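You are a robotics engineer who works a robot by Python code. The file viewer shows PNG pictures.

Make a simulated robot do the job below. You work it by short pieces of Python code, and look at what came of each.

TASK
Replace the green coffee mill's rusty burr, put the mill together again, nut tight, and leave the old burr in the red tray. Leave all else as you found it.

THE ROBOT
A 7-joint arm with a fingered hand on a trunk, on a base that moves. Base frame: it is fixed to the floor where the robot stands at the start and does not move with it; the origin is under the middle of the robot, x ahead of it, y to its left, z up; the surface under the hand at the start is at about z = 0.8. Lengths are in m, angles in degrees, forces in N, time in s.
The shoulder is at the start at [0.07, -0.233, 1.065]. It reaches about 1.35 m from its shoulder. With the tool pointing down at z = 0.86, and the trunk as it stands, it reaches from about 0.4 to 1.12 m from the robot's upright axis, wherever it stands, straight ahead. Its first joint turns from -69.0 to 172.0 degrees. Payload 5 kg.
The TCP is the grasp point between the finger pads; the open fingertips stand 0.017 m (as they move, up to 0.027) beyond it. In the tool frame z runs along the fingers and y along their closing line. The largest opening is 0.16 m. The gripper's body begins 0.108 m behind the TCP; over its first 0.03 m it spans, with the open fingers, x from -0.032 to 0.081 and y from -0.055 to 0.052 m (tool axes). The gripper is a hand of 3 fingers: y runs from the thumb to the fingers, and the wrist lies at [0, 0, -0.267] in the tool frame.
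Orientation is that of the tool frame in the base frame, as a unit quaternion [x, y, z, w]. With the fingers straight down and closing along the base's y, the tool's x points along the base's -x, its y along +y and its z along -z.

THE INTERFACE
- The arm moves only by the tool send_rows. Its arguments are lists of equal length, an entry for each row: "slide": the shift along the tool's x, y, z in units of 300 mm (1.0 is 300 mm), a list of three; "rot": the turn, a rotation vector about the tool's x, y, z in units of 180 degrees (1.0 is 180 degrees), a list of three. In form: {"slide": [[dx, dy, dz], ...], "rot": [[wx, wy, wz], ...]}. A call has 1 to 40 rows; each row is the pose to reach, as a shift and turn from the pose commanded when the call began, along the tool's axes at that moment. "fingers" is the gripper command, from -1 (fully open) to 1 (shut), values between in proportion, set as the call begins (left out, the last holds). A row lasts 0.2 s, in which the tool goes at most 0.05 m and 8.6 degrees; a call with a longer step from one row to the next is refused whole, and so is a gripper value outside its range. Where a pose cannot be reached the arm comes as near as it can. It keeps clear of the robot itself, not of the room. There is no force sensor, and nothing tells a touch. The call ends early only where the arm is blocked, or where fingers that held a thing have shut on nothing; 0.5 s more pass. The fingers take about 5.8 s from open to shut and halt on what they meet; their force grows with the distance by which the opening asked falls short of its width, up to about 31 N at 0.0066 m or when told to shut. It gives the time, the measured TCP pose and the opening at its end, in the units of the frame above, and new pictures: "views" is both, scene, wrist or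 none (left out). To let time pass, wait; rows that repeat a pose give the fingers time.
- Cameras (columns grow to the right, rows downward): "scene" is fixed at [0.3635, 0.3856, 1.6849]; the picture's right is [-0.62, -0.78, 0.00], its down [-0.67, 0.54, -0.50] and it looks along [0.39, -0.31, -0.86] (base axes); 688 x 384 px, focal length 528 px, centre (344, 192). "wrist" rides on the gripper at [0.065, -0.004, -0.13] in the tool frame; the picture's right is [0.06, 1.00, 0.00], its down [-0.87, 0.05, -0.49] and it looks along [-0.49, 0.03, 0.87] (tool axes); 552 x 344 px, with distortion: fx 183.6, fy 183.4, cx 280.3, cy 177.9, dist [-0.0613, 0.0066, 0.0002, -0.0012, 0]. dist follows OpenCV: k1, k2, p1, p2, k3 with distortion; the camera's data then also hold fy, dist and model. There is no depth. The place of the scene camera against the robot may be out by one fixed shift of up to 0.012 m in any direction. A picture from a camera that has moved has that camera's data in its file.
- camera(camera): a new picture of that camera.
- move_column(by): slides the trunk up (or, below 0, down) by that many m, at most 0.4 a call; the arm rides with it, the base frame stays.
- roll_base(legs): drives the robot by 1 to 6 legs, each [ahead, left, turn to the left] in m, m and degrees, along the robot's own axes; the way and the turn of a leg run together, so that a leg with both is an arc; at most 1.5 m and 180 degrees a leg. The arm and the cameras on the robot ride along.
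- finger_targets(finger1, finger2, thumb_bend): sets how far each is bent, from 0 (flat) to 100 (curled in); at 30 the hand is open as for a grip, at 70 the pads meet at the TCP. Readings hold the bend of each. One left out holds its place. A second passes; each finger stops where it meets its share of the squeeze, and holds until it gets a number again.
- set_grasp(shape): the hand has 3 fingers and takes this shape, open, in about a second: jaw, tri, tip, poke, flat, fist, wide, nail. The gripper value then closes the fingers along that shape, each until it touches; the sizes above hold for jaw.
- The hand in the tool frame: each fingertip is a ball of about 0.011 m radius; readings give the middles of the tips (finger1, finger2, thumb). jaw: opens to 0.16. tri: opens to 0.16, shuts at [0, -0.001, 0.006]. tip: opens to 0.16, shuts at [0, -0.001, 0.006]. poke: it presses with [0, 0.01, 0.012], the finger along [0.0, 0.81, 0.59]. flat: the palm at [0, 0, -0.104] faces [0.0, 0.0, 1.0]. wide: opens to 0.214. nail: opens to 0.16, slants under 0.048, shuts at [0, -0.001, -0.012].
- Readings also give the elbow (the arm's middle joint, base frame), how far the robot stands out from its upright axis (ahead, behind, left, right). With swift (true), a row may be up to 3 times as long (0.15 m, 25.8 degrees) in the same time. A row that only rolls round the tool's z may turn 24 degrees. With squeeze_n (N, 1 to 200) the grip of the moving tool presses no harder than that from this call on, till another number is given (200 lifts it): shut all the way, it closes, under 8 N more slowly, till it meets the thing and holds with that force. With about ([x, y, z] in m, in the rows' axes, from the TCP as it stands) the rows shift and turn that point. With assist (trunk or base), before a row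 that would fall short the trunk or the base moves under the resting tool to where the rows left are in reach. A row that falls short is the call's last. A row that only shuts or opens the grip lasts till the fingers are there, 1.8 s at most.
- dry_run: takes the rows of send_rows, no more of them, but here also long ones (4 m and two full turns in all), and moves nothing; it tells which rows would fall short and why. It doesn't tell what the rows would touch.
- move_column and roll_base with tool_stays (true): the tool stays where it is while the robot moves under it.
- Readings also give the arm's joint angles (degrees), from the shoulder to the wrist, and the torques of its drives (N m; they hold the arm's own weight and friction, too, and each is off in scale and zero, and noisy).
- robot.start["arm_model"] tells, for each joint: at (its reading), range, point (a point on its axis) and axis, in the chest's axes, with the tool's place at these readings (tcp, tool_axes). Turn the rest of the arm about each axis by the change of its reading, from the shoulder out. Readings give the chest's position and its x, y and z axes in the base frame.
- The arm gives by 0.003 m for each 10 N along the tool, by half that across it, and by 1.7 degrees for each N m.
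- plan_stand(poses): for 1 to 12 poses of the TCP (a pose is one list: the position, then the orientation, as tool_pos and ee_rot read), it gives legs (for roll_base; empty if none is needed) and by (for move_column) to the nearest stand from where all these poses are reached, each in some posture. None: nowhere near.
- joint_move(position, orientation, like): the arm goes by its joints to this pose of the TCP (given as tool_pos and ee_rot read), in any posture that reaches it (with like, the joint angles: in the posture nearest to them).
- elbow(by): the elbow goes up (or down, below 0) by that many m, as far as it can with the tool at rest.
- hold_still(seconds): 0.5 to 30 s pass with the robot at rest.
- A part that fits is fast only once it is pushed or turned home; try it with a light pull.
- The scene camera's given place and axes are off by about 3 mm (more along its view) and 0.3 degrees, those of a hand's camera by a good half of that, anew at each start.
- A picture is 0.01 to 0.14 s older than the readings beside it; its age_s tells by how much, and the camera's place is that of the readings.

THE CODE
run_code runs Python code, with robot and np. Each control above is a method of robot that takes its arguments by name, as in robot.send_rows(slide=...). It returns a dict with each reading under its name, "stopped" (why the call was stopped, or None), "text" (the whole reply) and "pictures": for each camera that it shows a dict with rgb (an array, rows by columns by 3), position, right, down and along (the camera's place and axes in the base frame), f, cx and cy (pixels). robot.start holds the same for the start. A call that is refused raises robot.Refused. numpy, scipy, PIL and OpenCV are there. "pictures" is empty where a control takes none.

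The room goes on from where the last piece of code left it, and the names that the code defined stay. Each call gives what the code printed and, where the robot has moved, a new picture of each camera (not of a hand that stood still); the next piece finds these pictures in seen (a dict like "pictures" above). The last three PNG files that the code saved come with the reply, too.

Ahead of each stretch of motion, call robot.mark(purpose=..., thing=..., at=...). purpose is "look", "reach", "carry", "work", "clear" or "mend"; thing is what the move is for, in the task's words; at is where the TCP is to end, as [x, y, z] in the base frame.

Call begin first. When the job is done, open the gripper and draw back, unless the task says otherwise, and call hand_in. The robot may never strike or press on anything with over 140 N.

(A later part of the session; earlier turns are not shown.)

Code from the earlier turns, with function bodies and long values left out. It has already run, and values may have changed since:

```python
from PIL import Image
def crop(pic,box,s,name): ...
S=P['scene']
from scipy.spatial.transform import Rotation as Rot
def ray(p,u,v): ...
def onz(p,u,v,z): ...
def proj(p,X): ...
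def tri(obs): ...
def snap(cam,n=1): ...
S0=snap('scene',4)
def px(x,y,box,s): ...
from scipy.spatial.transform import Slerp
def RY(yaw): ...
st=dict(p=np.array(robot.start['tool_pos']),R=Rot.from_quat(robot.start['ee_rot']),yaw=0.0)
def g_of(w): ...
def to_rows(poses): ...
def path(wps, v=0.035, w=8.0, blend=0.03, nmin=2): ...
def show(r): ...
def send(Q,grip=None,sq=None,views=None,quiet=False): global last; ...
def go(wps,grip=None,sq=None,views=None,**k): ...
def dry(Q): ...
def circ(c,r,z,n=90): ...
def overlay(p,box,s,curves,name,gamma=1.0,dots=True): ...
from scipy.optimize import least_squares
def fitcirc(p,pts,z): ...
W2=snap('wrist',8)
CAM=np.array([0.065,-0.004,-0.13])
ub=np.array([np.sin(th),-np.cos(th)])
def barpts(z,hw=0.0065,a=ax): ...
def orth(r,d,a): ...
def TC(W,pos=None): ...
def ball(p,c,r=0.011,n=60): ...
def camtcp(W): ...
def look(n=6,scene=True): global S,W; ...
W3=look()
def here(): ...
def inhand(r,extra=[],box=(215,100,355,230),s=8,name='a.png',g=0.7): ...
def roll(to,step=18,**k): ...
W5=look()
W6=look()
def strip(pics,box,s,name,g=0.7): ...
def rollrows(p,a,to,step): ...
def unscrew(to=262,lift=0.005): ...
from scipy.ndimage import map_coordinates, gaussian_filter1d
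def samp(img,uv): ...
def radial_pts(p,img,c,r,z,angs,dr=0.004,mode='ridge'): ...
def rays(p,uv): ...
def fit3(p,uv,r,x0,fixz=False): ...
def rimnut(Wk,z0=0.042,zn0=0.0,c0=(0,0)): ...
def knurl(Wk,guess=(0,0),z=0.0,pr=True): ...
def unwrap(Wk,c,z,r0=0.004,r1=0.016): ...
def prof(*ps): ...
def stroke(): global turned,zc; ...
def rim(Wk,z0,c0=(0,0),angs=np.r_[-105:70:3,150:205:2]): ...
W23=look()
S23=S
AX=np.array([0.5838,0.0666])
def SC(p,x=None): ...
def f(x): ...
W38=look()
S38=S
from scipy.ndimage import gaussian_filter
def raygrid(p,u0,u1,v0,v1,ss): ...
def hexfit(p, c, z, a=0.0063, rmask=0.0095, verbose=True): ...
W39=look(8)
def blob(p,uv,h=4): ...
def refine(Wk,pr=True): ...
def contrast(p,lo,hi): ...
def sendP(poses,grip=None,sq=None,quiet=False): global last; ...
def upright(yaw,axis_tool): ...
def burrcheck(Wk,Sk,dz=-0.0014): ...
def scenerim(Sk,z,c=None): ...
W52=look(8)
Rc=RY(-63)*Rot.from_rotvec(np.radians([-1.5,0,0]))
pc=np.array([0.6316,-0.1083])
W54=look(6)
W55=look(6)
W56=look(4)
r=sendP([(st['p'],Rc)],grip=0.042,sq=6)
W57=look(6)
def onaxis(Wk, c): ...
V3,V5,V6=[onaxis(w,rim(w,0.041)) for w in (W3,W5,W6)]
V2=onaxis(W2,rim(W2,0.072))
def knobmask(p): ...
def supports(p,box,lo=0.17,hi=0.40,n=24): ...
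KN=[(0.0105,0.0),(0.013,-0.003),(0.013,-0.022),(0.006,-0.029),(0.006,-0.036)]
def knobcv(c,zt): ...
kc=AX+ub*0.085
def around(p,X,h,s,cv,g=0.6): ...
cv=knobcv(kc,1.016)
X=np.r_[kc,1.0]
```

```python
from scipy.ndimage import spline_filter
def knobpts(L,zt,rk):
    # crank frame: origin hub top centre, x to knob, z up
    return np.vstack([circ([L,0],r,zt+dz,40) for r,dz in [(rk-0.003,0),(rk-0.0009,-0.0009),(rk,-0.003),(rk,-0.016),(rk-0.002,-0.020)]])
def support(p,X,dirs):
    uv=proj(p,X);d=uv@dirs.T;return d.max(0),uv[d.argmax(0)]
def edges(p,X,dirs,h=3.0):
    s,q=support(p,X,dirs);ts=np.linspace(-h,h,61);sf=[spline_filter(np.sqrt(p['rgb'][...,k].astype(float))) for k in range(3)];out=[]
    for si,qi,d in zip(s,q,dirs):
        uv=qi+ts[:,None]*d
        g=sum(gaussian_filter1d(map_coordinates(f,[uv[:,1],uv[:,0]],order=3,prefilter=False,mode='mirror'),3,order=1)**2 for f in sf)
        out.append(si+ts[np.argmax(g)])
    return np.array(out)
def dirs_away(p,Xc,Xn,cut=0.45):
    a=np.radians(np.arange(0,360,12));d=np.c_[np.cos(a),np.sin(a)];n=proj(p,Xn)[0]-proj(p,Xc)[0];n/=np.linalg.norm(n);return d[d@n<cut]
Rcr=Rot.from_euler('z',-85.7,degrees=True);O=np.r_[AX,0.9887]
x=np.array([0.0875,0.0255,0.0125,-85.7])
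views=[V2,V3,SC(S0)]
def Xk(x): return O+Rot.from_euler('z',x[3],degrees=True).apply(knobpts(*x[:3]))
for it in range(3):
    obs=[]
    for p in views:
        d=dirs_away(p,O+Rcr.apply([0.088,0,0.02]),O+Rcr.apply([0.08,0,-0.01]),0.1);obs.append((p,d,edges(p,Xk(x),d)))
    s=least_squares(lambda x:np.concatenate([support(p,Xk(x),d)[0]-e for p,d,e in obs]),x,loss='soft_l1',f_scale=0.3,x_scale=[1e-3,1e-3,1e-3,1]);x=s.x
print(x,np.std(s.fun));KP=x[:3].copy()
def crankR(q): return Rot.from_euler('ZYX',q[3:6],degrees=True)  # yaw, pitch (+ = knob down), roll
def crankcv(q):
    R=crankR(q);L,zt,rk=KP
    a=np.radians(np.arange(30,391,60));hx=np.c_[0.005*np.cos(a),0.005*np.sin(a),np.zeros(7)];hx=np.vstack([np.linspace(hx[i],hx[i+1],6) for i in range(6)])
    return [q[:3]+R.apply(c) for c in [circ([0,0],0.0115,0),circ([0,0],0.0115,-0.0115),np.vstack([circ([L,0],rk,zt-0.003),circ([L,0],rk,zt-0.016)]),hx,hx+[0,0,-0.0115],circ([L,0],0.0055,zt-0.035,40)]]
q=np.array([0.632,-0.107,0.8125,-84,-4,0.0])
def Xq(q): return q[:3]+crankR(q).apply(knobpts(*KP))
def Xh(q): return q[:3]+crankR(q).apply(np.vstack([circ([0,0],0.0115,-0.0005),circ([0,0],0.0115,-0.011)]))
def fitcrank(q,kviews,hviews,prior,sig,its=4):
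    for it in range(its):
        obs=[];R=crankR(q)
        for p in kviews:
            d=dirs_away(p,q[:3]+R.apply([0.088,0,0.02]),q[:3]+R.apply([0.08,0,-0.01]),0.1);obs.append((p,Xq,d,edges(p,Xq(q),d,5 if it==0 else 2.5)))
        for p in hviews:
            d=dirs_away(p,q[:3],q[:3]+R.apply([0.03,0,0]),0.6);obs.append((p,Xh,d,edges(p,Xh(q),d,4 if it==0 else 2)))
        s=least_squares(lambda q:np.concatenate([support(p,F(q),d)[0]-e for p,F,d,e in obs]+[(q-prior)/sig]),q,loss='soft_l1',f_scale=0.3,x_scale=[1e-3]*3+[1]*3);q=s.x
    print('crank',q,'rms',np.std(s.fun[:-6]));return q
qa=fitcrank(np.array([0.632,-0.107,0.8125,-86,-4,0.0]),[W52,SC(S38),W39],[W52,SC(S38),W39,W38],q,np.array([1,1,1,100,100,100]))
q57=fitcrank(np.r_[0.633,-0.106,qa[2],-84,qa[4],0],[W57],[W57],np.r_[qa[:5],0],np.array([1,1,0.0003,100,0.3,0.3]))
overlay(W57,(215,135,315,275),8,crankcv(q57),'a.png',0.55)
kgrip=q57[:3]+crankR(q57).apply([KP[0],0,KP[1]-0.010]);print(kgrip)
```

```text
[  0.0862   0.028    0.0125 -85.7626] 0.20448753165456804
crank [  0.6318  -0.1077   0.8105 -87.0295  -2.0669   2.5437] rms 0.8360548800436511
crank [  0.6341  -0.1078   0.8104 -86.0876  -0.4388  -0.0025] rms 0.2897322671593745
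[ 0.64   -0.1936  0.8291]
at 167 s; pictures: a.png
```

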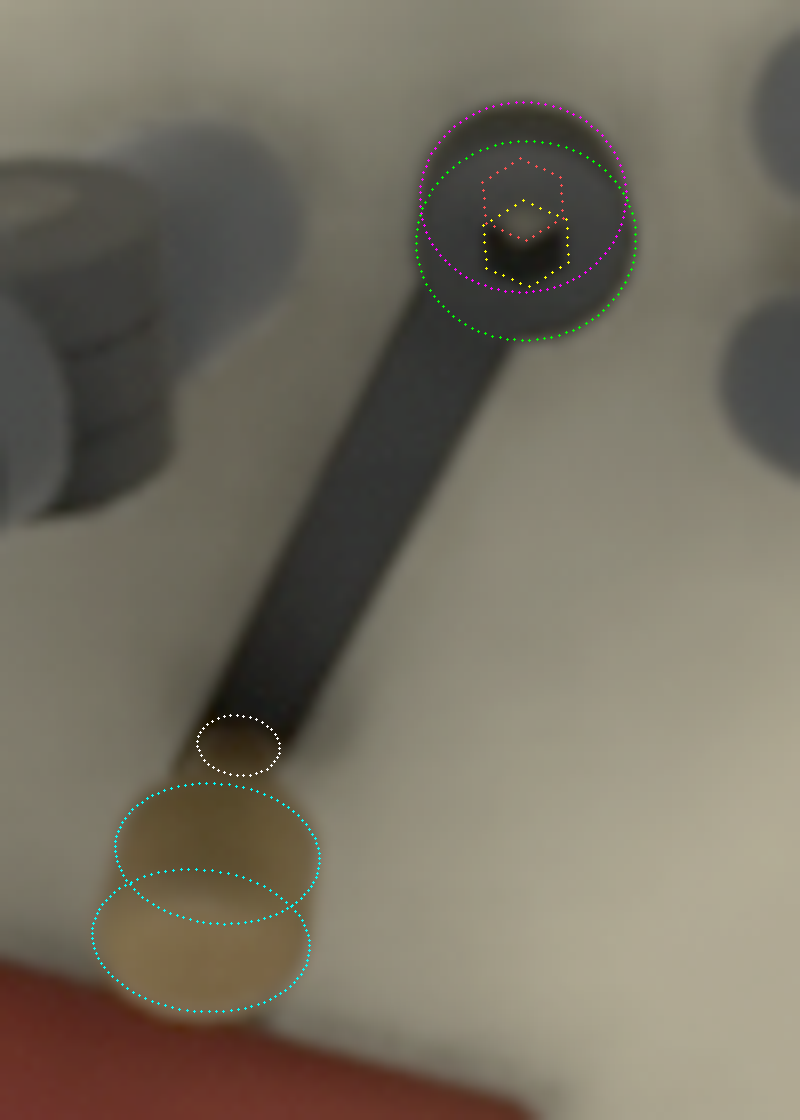

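```python
robot.mark(purpose='reach',thing='crank',at=[0.64,-0.194,0.8355])
r=go([(0.633,-0.125,0.834,-63),(0.6382,-0.195,0.834,-63)],v=0.02,blend=0.015)
W58=look(6);S58=S;r58=r
def toolq(q,Wk):
    p,R=camtcp(Wk);return R.inv().apply(q-p)
q58=fitcrank(q57,[W58],[W58],q57,np.array([1,1,0.0005,100,0.5,0.5]))
print('knob in tool',toolq(q58[:3]+crankR(q58).apply([KP[0],0,KP[1]-0.010]),W58),'hub',toolq(q58[:3],W58))
overlay(W58,(215,20,365,215),5.5,crankcv(q58),'a.png',0.55)
overlay(SC(S58),(430,110,530,205),10,crankcv(q58),'b.png',0.55);
```

```text
t 168.6 stop None pos [0.6385, -0.1932, 0.8366] cmd [ 0.6382 -0.195   0.834 ] ypr [-63.19  -0.04   0.16] cyaw -63.0 w 0.0425
   q [125.7, 39.2, -119.6, 123.0, -70.7, 19.3, 143.2] tq [39.6, -9.22, 16.17, -7.18, 0.03, -0.22, -0.01] tips [[0.0149, 0.0311, 0.0072], [-0.0151, 0.0321, 0.0059], [0.0002, -0.033, 0.0049]] bend [60.0, 59.0, 59.0]
noise 3.779593789855443 None
camtcp [ 0.6384 -0.1942  0.8377] minus cmd [0.0002 0.0008 0.0037] ypr [-63.26  -0.03   0.11]
noise 0.4224307826631137 None
crank [  0.633   -0.1085   0.8128 -86.2574  -0.4888  -0.0086] rms 0.16765653858070093
knob in tool [-0.0003  0.0001  0.0061] hub [0.0789 0.0337 0.0249]
at 169 s; pictures: scene, wrist, a.png, b.png
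```

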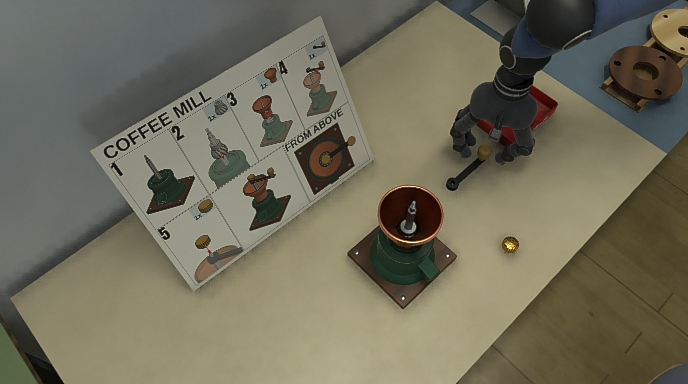

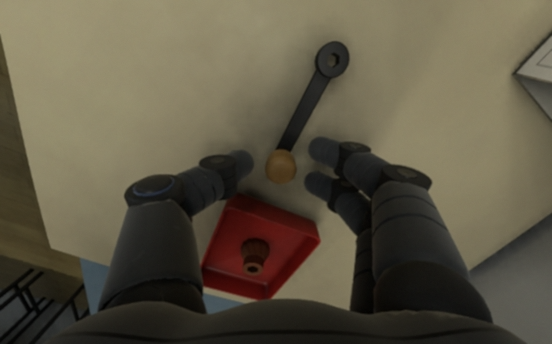

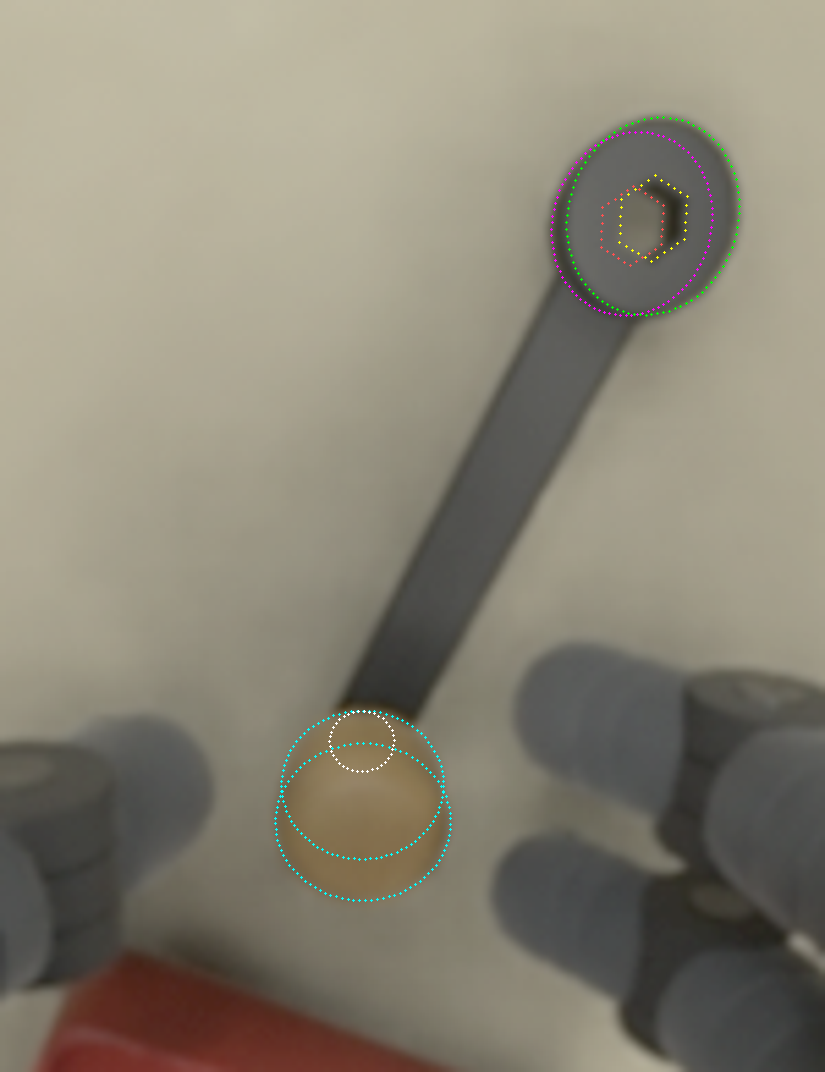

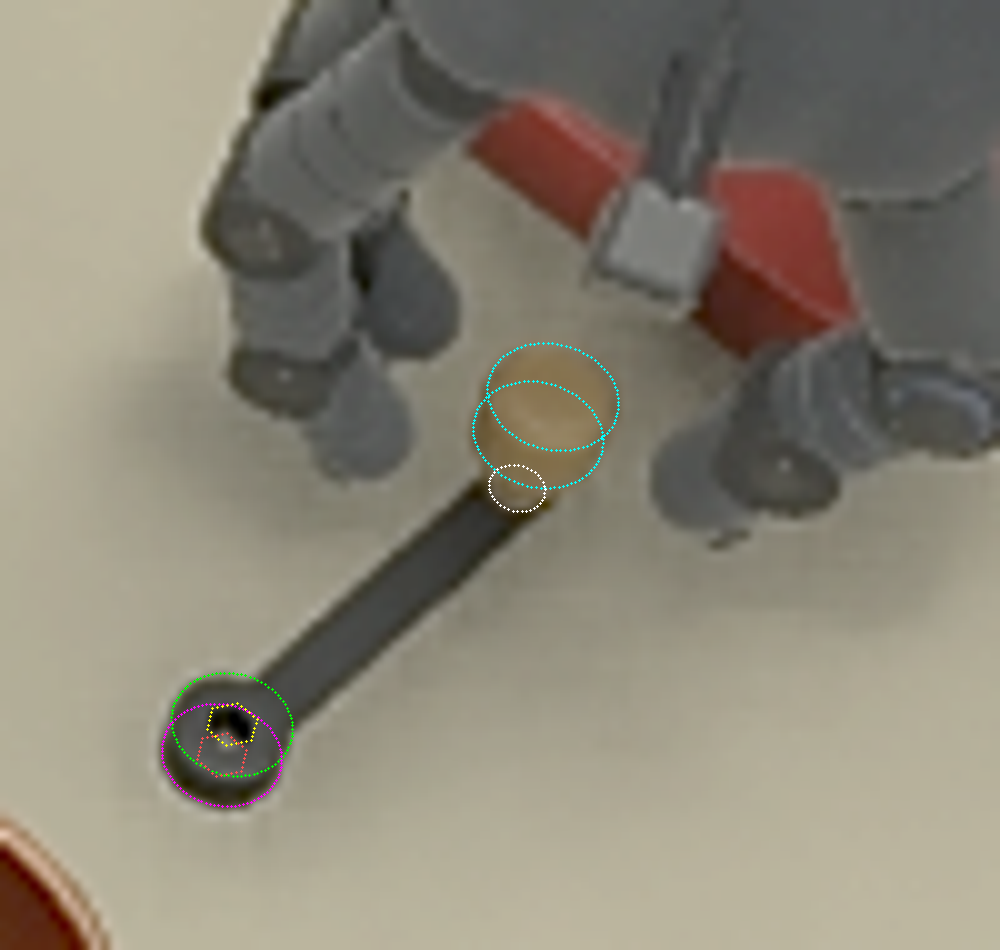

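```python
r=send([here()],grip=0,sq=22)
W59=look(4);S59=S
robot.mark(purpose='carry',thing='crank',at=[0.59,-0.02,1.014])
r=go([(0.6382,-0.195,0.865,-63)],v=0.012)
W60=look(6);S60=S;r60=r
strip([W58,W59,W60],(245,25,365,195),4.6,'a.png',0.55)
overlay(SC(S60),(430,100,530,195),10,[],'b.png',0.55);
```

```text
t 170.7 stop None pos [0.6384, -0.1932, 0.8365] cmd [ 0.6382 -0.195   0.834 ] ypr [-63.19  -0.04   0.16] cyaw -63.0 w 0.0139
   q [125.7, 39.2, -119.6, 123.0, -70.7, 19.3, 143.2] tq [39.9, -9.77, 15.79, -7.1, 0.14, -0.27, 0.09] tips [[0.0149, 0.0068, 0.0043], [-0.0153, 0.0185, 0.0074], [0.0005, -0.0198, 0.0037]] bend [72.0, 66.0, 65.0]
noise 3.0561514994083336 None
camtcp [ 0.6383 -0.1942  0.8376] minus cmd [0.0001 0.0008 0.0036] ypr [-63.25  -0.04   0.1 ]
noise 0.42292284903908267 None
t 172.2 stop None pos [0.6388, -0.1924, 0.8649] cmd [ 0.6382 -0.195   0.865 ] ypr [-63.19  -0.04   0.16] cyaw -63.0 w 0.0125
   q [128.2, 39.2, -119.0, 122.4, -71.8, 22.2, 142.6] tq [39.17, -10.83, 16.09, -8.44, 0.08, -0.14, 0.0] tips [[0.0156, 0.0052, 0.004], [-0.0153, 0.0185, 0.0074], [-0.0004, -0.0192, 0.0038]] bend [72.0, 66.0, 65.0]
noise 2.6828505656106856 None
camtcp [ 0.6384 -0.1941  0.8655] minus cmd [0.0002 0.0009 0.0005] ypr [-63.24   0.13   0.18]
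noise 0.4233341660610465 None
at 172 s; pictures: scene, wrist, a.png, b.png
```

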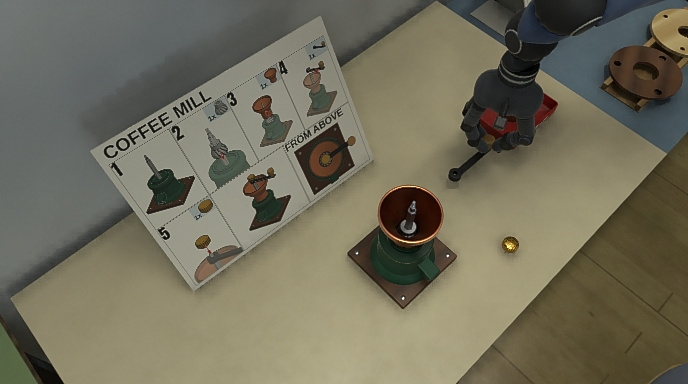

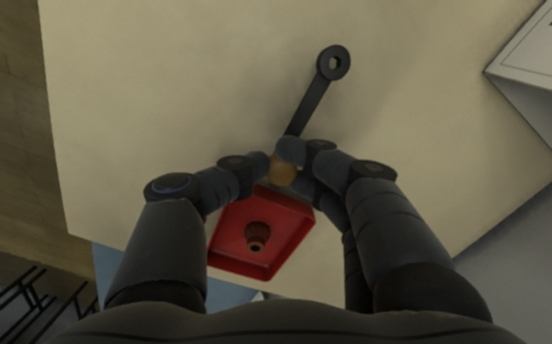

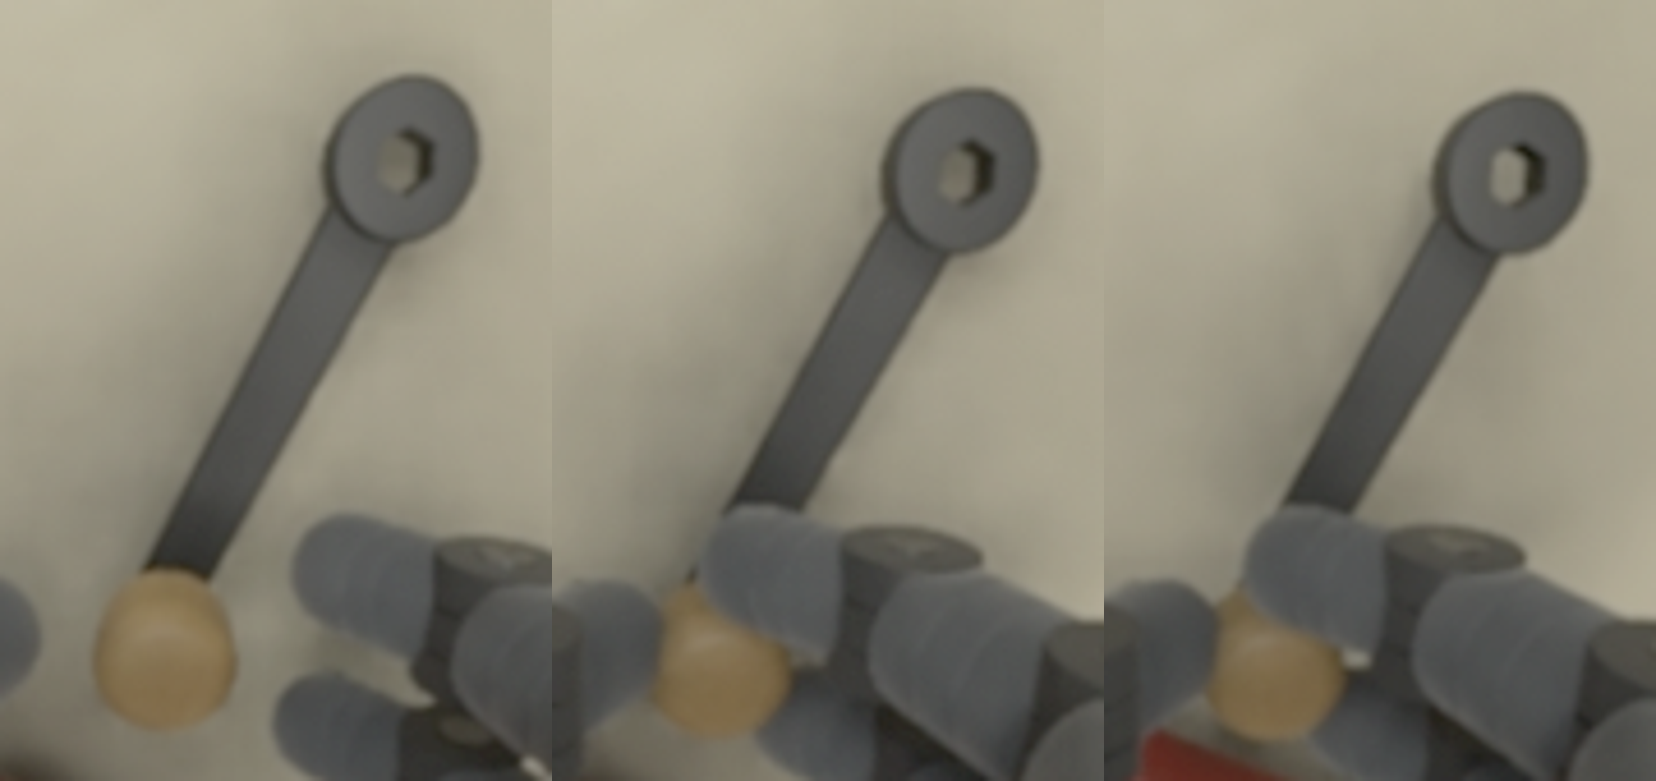

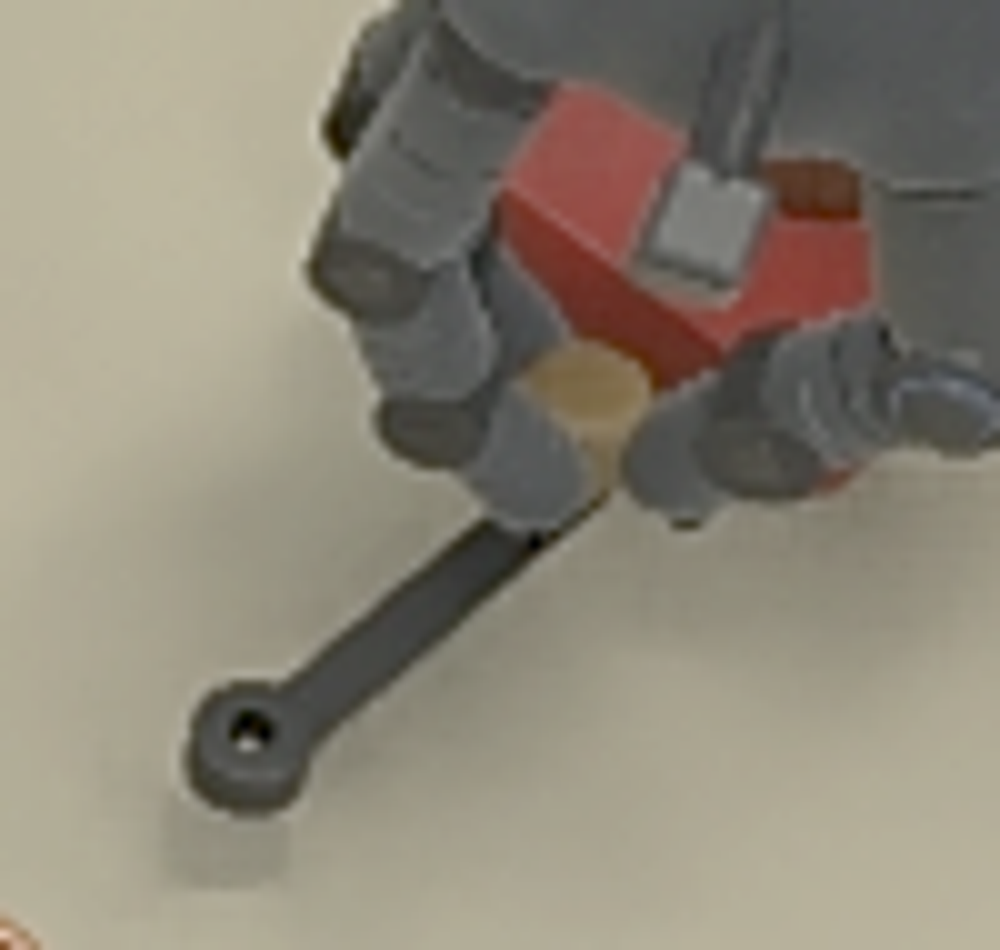

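```python
def hubfit(Wk,x0,free,show_=None):
    # tool frame, mm/deg: cx,cy,z,vertex,offx,offy(bottom-top),apothem,height,R,blur
    p=TC(Wk);x0=np.array(x0,float)
    uv=proj(p,circ(x0[:2]/1e3,0.018,x0[2]/1e3));u0,v0=np.floor(uv.min(0)).astype(int);u1,v1=np.ceil(uv.max(0)).astype(int)
    D=raygrid(p,u0,u1,v0,v1,3);o=CAM*1e3;img=(Wk['rgb'][v0:v1,u0:u1].astype(float))
    pl=lambda z:(o+D*((z-o[2])/D[...,2:]))[...,:2]
    sg=lambda d:1/(1+np.exp(np.clip(d/0.08,-40,40)))
    X0=pl(x0[2])[1::3,1::3]-x0[:2];rr=np.linalg.norm(X0,axis=-1);bd=-x0[:2]/np.linalg.norm(x0[:2])
    m=(rr<16)&~((rr>8)&(X0@bd>0.62*rr))
    def res(y):
        x=x0.copy();x[free]=y;A=pl(x[2])-x[:2];B=pl(x[2]+x[7])-x[:2]-x[4:6]
        an=np.radians(x[3]+30+60*np.arange(6));N=np.array([np.cos(an),np.sin(an)])
        ht,hb=sg((A@N).max(-1)-x[6]),sg((B@N).max(-1)-x[6]);ct,cb=sg(np.linalg.norm(A,axis=-1)-x[8]),sg(np.linalg.norm(B,axis=-1)-x[8])
        rad=np.linalg.norm(A,axis=-1)/x[8]
        L=[ht*hb,ht*(1-hb),ct*(1-ht),ct*(1-ht)*A[...,0],ct*(1-ht)*A[...,1],ct*rad**8,(1-ct)*cb,(1-ct)*(1-cb),(1-ct)*(1-cb)*A[...,0],(1-ct)*(1-cb)*A[...,1]]
        M=np.stack([gaussian_filter(l,abs(x[9])*3)[1::3,1::3][m] for l in L],1)
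        return (M@np.linalg.lstsq(M,img[m],rcond=None)[0]-img[m]).ravel()
    s=least_squares(res,x0[free]);x=x0.copy();x[free]=s.x;print('hub',x.round(2),'rms',s.fun.std().round(2));return x
x58=hubfit(W58,[78.9,33.7,25,-7,0,0,4.3,11.5,11.5,0.8],[0,1,3,4,5,6,8,9])
x59=hubfit(W59,x58+[-2,1,0,0,0,0,0,0,0,0],[0,1,2,3,4,5,9])
x60=hubfit(W60,x58+[-2.5,1.5,3,0,0,0,0,0,0,0],[0,1,2,3,4,5,9])
def hubscene(Sk,X):
    b=hexfit(SC(Sk),X[:2],X[2],0.0043,0.008);return b
for Wk,Sk,x in [(W58,S58,x58),(W59,S59,x59),(W60,S60,x60)]:
    p,R=camtcp(Wk);X=p+R.apply(x[:3]/1e3);print(X)
    q=fitcrank(np.r_[X,-86,0,0],[],[SC(Sk)],np.r_[X,-86,0,0],np.array([1e-4,1e-4,1,.1,.1,.1]))
```

```text
hub [78.72 33.45 25.   -7.51 -0.09  0.3   4.38 11.5  11.81  0.82] rms 2.29
hub [77.23 35.   25.02 -3.18  0.23 -0.01  4.38 11.5  11.81  0.83] rms 2.42
hub [77.03 35.53 27.22 -3.97  0.1  -0.26  4.38 11.5  11.81  0.81] rms 3.07
[ 0.6329 -0.1088  0.8128]
crank [  0.6329  -0.1088   0.8115 -86.       0.0004   0.0008] rms 0.13691292191582174
[ 0.6348 -0.1095  0.8125]
crank [  0.6348  -0.1095   0.8117 -86.      -0.0002  -0.0003] rms 0.12168053935928172
[ 0.6355 -0.1092  0.8385]
crank [  0.6354  -0.1092   0.8418 -86.      -0.0006  -0.0013] rms 0.2329426142922249
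at 172 s; pictures: none, as the robot has not moved
```

```python
Rk=RY(-62)*Rot.from_rotvec(np.radians(1.2)*np.array([-0.39,0.92,0]))
hub_t=x60[:3]/1e3
pk=np.array([0.5835,0.0660,1.020])-Rk.apply(hub_t);print(pk)
Q=path([(0.63,-0.17,1.06,-62.5),(pk[0],pk[1],1.068,-62),(pk[0],pk[1],pk[2],-62)],v=0.026,blend=0.02)
sl=Slerp([0,1],Rot.concatenate([st['R'],Rk]))
P=[(np.array(q[:3]),sl(min(1,(i+1)/6))) for i,q in enumerate(Q)]
print(robot.dry_run(**to_rows(P))['text'])
r=sendP(P)
W61=look(8);S61=S;r61=r
x61=hubfit(W61,x60,[0,1,2,3,4,5,9])
overlay(W61,(255,0,405,150),7,[],'a.png',0.55)
overlay(W61,(312,38,356,88),20,[],'b.png',0.6)
overlay(SC(S61),(390,165,450,235),14,[circ(AX,0.0118,1.02),circ(AX,0.0118,1.0085)],'c.png',0.55);
```

```text
[ 0.5883 -0.0192  1.0454]
every row is in reach
fingertips at the last pose, as now bent (base frame): [[0.586, -0.002, 1.044], [0.612, -0.022, 1.04], [0.572, -0.026, 1.043]]
t 175.9 stop None pos [0.5883, -0.0192, 1.0477] cmd [ 0.5883 -0.0192  1.0454] ypr [-62.     0.87   0.55] cyaw -62.0 w 0.0118
   q [141.8, 23.6, -111.0, 116.9, -68.0, 42.1, 155.2] tq [35.63, -1.89, 14.16, -13.8, 0.2, -0.28, 0.02] tips [[0.0148, 0.0047, 0.0049], [-0.0153, 0.0185, 0.0074], [-0.0004, -0.0192, 0.0038]] bend [72.0, 66.0, 65.0]
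noise 3.8334803439284193 None
camtcp [ 0.5892 -0.0198  1.0467] minus cmd [ 0.0009 -0.0005  0.0013] ypr [-62.06   0.98   0.49]
noise 0.4234786317021964 None
hub [78.21 40.49 45.61 -8.11  1.   -5.83  4.38 11.5  11.81  1.07] rms 16.04
at 176 s; pictures: scene, wrist, a.png, b.png, c.png
```

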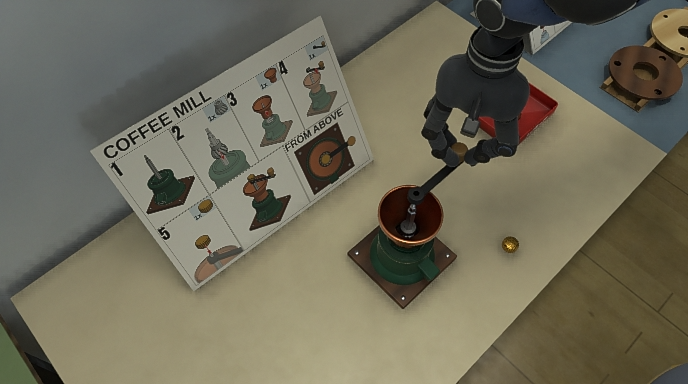

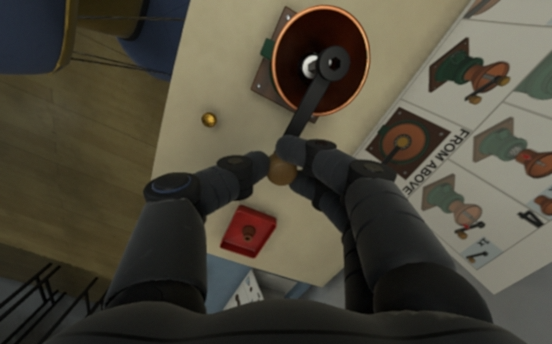

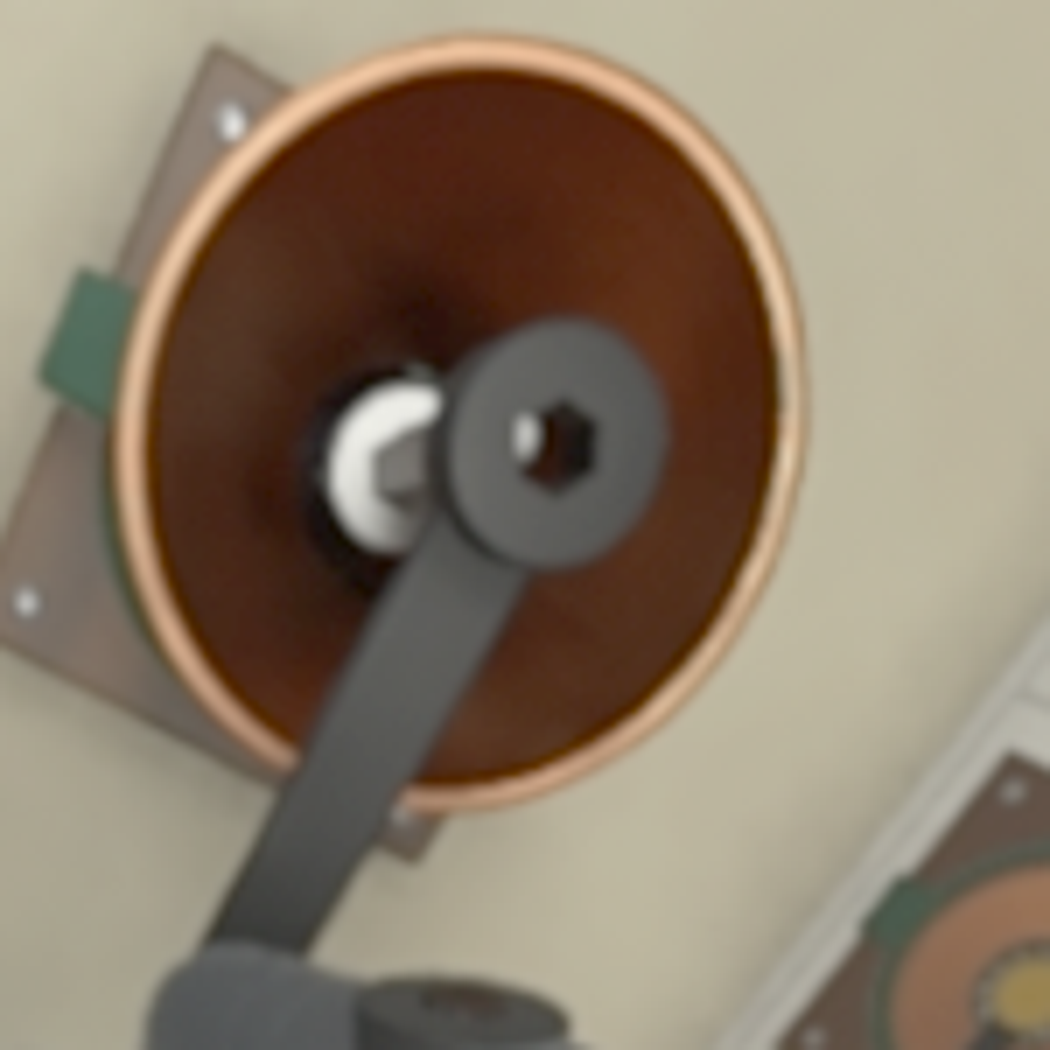

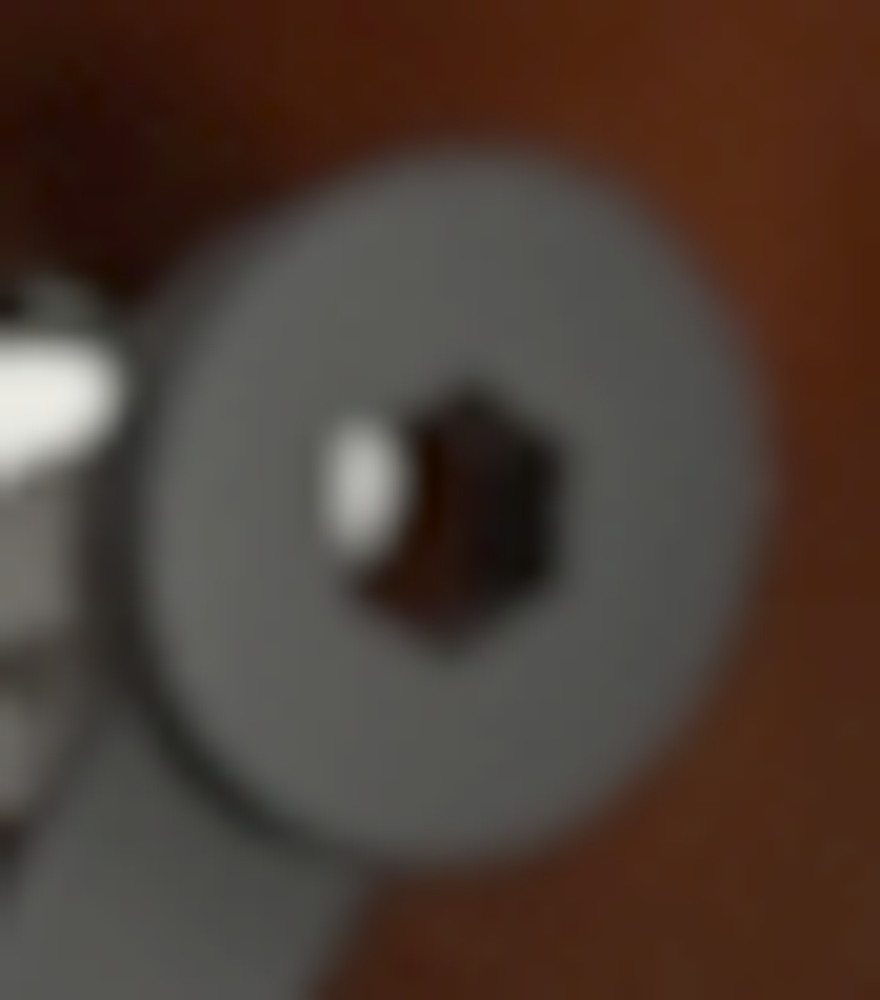

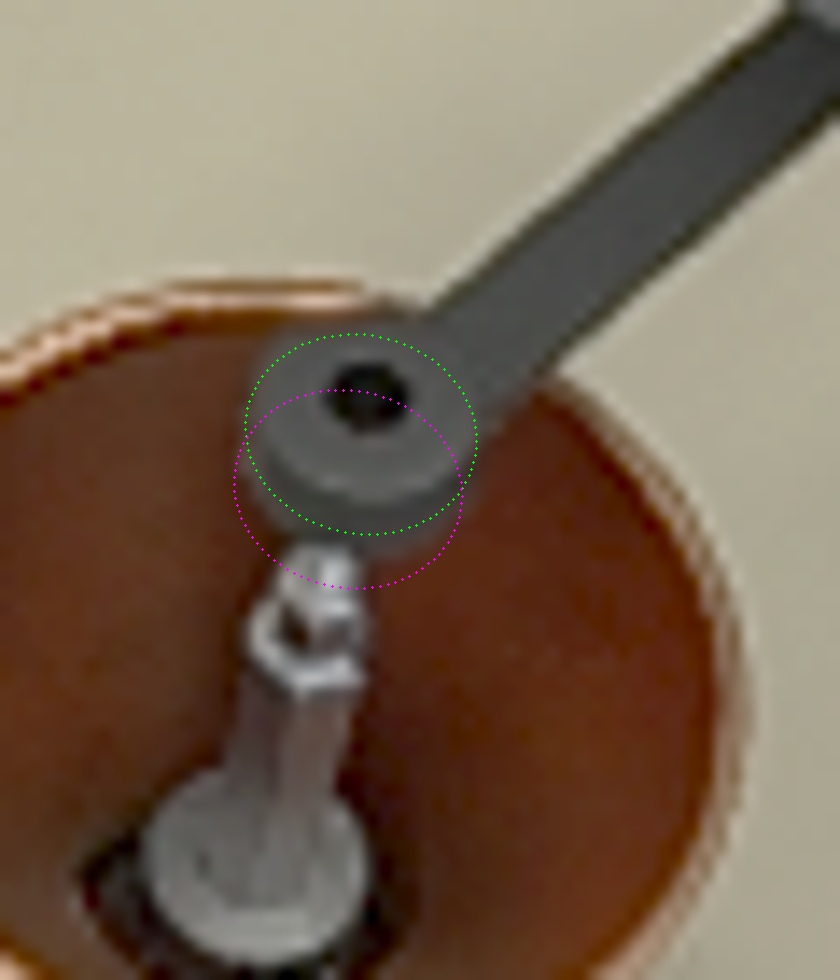

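```python
STUD=onz(SC(S23),*px(510,352,(375,175),13),1.0017);print(STUD)
def crankstate(Wk,Sk,studuv,hubuv,zguess):
    V=dict(Wk);V['position']=Wk['position']+STUD-onz(Wk,*studuv,1.0017)
    h=hexfit(SC(Sk),onz(V,*hubuv,zguess)[:2],zguess,0.0043,0.008)
    X,e=tri([(V,*hubuv),(SC(Sk),*proj(SC(Sk),[*h[0],zguess])[0])]);print('hub',X,e,'off',(X-STUD)*1e3,'in tool',toolq(X,V)*1e3)
    return V,X
V61,X=crankstate(W61,S61,px(337,485,(312,38),20),px(450,520,(312,38),20),1.024)
c=rim(W61,0.084,(0.076,0.036),np.r_[-150:160:3])
q=fitcrank(np.r_[X,-86,0,0],[SC(S61)],[],np.r_[X,-86,0,0],np.array([1e-4,1e-4,1e-4,100,100,.1]))
overlay(SC(S61),(400,130,490,215),11,crankcv(q),'a.png',0.55)
overlay(V61,(245,30,365,200),6,crankcv(q),'b.png',0.55);
print(proj(TC(W61),hub_t))
```

```text
[0.5839 0.0667 1.0017]
hex c 584.92 65.08 apothem 4.10 vertex 2.8 blur 0.24 rms 2.05
hub [0.5852 0.0642 1.0221] [array([0.42, 0.13]), array([0.17, 0.17])] off [ 1.3041 -2.4863 20.4298] in tool [76.3452 35.4122 26.2316]
rim [78.0084 36.3939 85.8127] 0.09 104 world [0.5848 0.0678 0.9626] cmdframe [0.5837 0.0685 0.9614]
crank [  0.5852   0.0642   1.0221 -86.0007  -0.1807   0.0003] rms 0.7226939490027728
[[334.3861  62.694 ]]
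at 176 s; pictures: a.png, b.png
```

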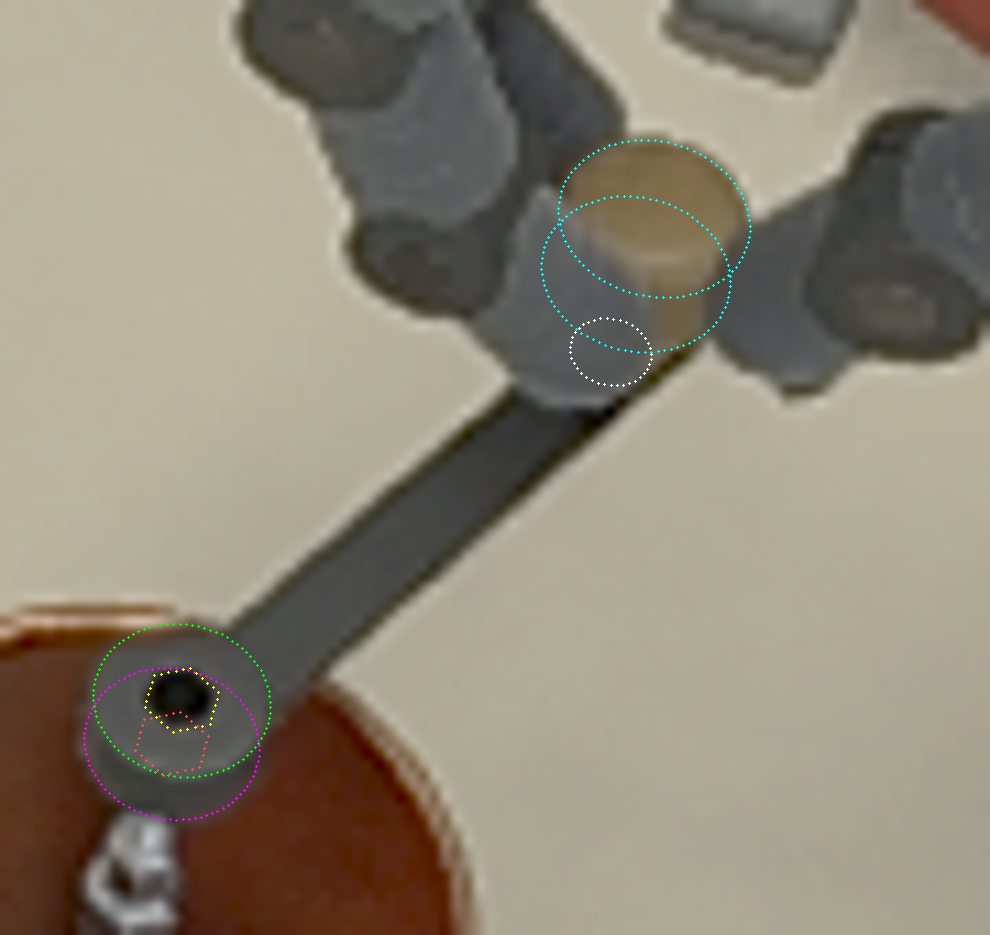

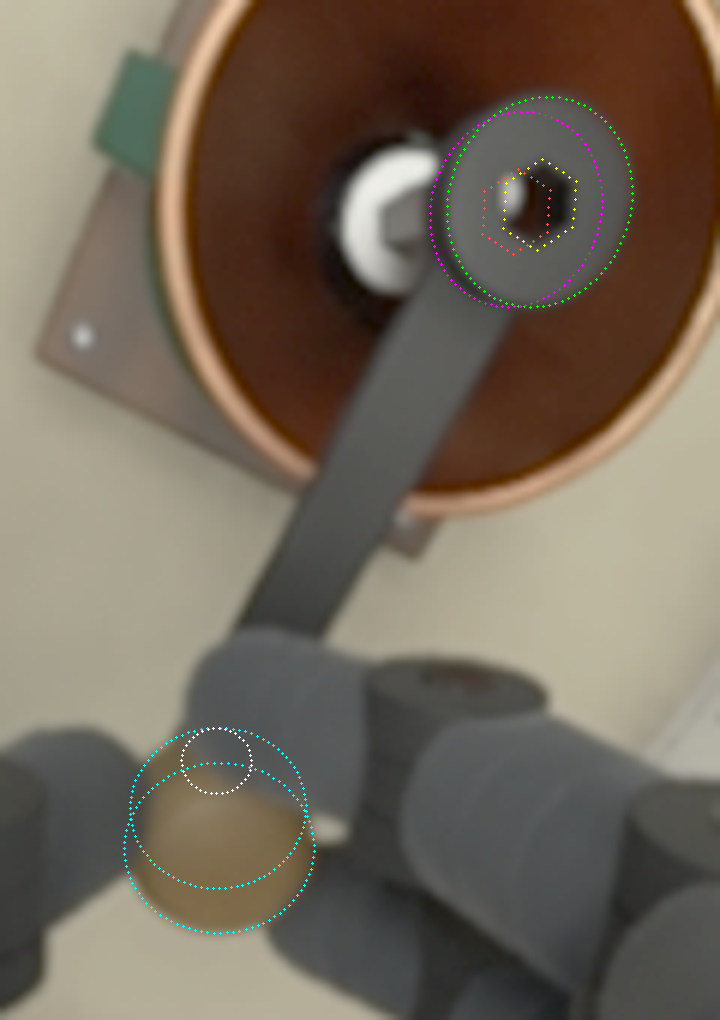

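```python
p0=st['p'].copy();d=np.array([-0.0012,0.0024,-0.007])
r=sendP([(p0+d*f,Rk) for f in (0.4,0.8,1)])
W62=look(8);S62=S;r62=r
overlay(W62,(312,38,356,88),20,[],'b.png',0.6)
def stud_from_rim(Wk,z0):
    c=rim(Wk,z0,(0.076,0.036),np.r_[-150:160:3]);p,R=camtcp(Wk);return p+R.apply(c)
ref=stud_from_rim(W61,0.085)+V61['position']-W61['position'];print('rim world',ref)
V=dict(W62);V['position']=W62['position']+(ref-stud_from_rim(W62,0.079))
print((proj(V,STUD)[0]+0.5-(312,38))*20)
V62,X=crankstate(V,S62,proj(V,STUD)[0],px(450,520,(312,38),20),1.016)
```

```text
t 176.8 stop None pos [0.5885, -0.0142, 1.041] cmd [ 0.5871 -0.0168  1.0384] ypr [-62.     1.06   0.43] cyaw -62.0 w 0.0118
   q [141.2, 23.4, -110.8, 117.3, -67.7, 41.5, 156.0] tq [36.21, -1.42, 13.86, -12.83, 0.25, -0.2, -0.02] tips [[0.0151, 0.0063, 0.0048], [-0.0152, 0.0177, 0.0058], [-0.0004, -0.0192, 0.0038]] bend [72.0, 66.0, 65.0]
noise 2.4485454963694084 None
camtcp [ 0.5882 -0.0151  1.0409] minus cmd [0.001  0.0017 0.0025] ypr [-62.09   0.83   0.55]
noise 0.4232982073643411 None
rim [78.0124 36.3916 85.8001] 0.08 104 world [0.5848 0.0678 0.9626] cmdframe [0.5825 0.0709 0.9545]
rim world [0.5853 0.0672 0.9626]
rim [73.5376 35.5322 78.7143] 0.09 104 world [0.5853 0.0679 0.9636] cmdframe [0.5839 0.0664 0.9614]
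[338.5301 598.9607]
hex c 583.35 69.30 apothem 4.10 vertex 10.7 blur 0.16 rms 1.84
hub [0.5836 0.0688 1.0148] [array([0.12, 0.06]), array([0.05, 0.07])] off [-0.2957  2.1068 13.1131] in tool [76.4068 35.2687 26.5417]
at 177 s; pictures: scene, wrist, b.png
```

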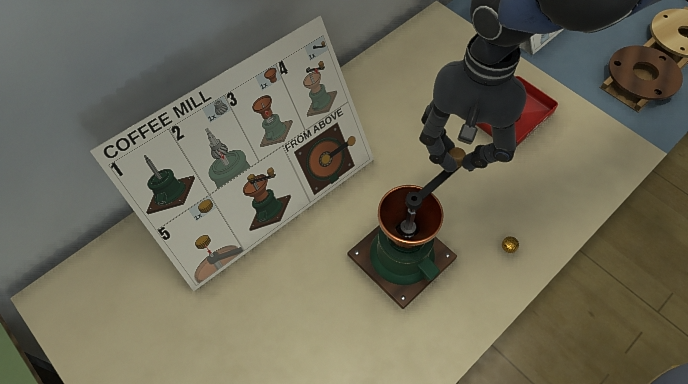

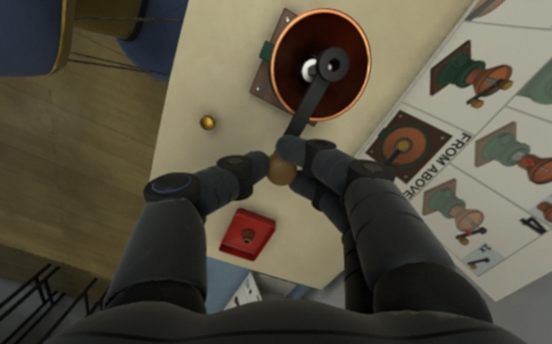

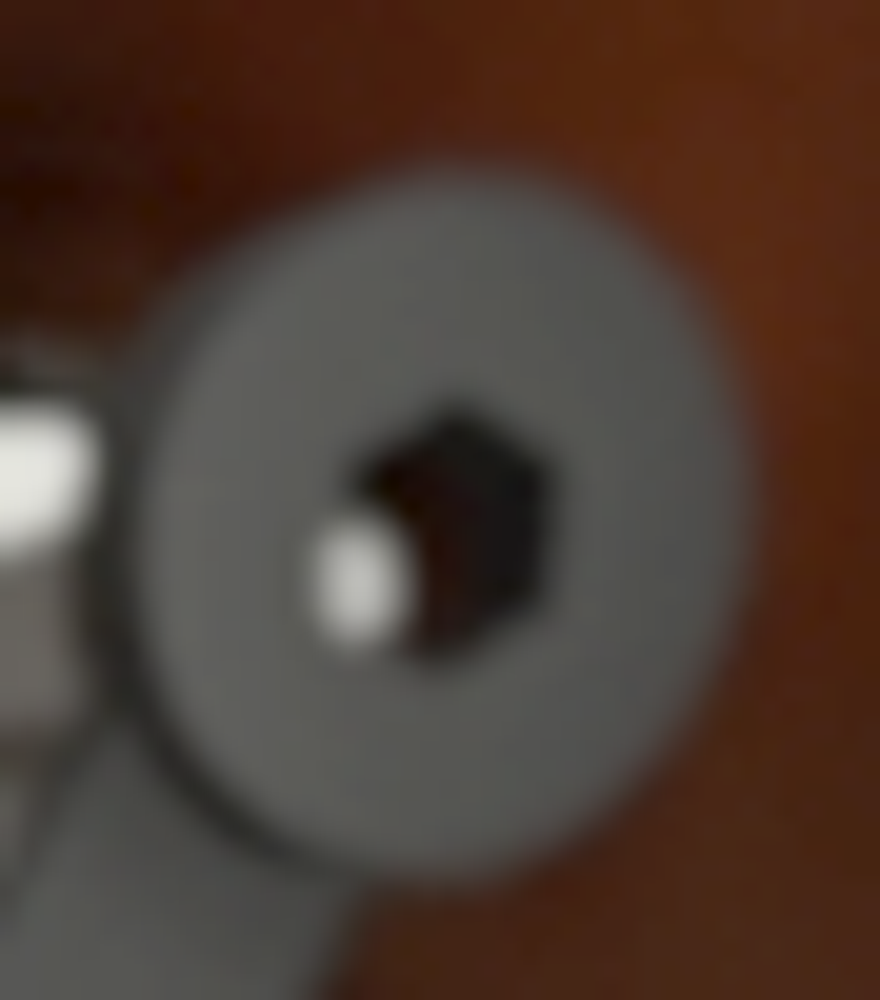

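```python
W62=look(8);S62=S
def track(Wa,Wb,box,mask=None):
    a=Wa['rgb'][box[1]:box[3],box[0]:box[2]].astype(float);V_,U_=np.mgrid[box[1]:box[3],box[0]:box[2]]
    sf=[spline_filter(Wb['rgb'][...,k].astype(float)) for k in range(3)]
    def f(x):
        b=np.stack([map_coordinates(s,[V_+x[1],U_+x[0]],prefilter=False) for s in sf],-1);return (b*(1+x[2])-a).ravel()
    return least_squares(f,[0.01,0.01,0.0],loss='soft_l1',f_scale=4).x[:2]
HB=(339,43,354,84);h61=np.array(px(450,520,(312,38),20))
dh=track(W61,W62,HB);print(dh)
V=dict(W62);V['position']=W62['position']+(ref-stud_from_rim(W62,0.079))
V62,X=crankstate(V,S62,proj(V,STUD)[0],h61+dh,1.016)
strip([W61,W62],(312,38,356,88),18,'a.png',0.6)
strip([W60,W61,W62],(255,130,315,200),9,'b.png',0.6)
```

```text
noise 2.8083731275364774 None
camtcp [ 0.5882 -0.0151  1.0409] minus cmd [0.001  0.0017 0.0025] ypr [-62.09   0.83   0.55]
noise 0.4231846535852713 None
[-0.6057  0.8957]
rim [73.5335 35.5321 78.6948] 0.1 104 world [0.5853 0.0679 0.9636] cmdframe [0.5839 0.0664 0.9615]
hex c 583.36 69.28 apothem 4.08 vertex 10.5 blur 0.15 rms 1.83
hub [0.5839 0.0683 1.0138] [array([0.24, 0.1 ]), array([0.1 , 0.11])] off [-0.0397  1.612  12.1271] in tool [75.8314 35.2538 27.4999]
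at 177 s; pictures: a.png, b.png
```

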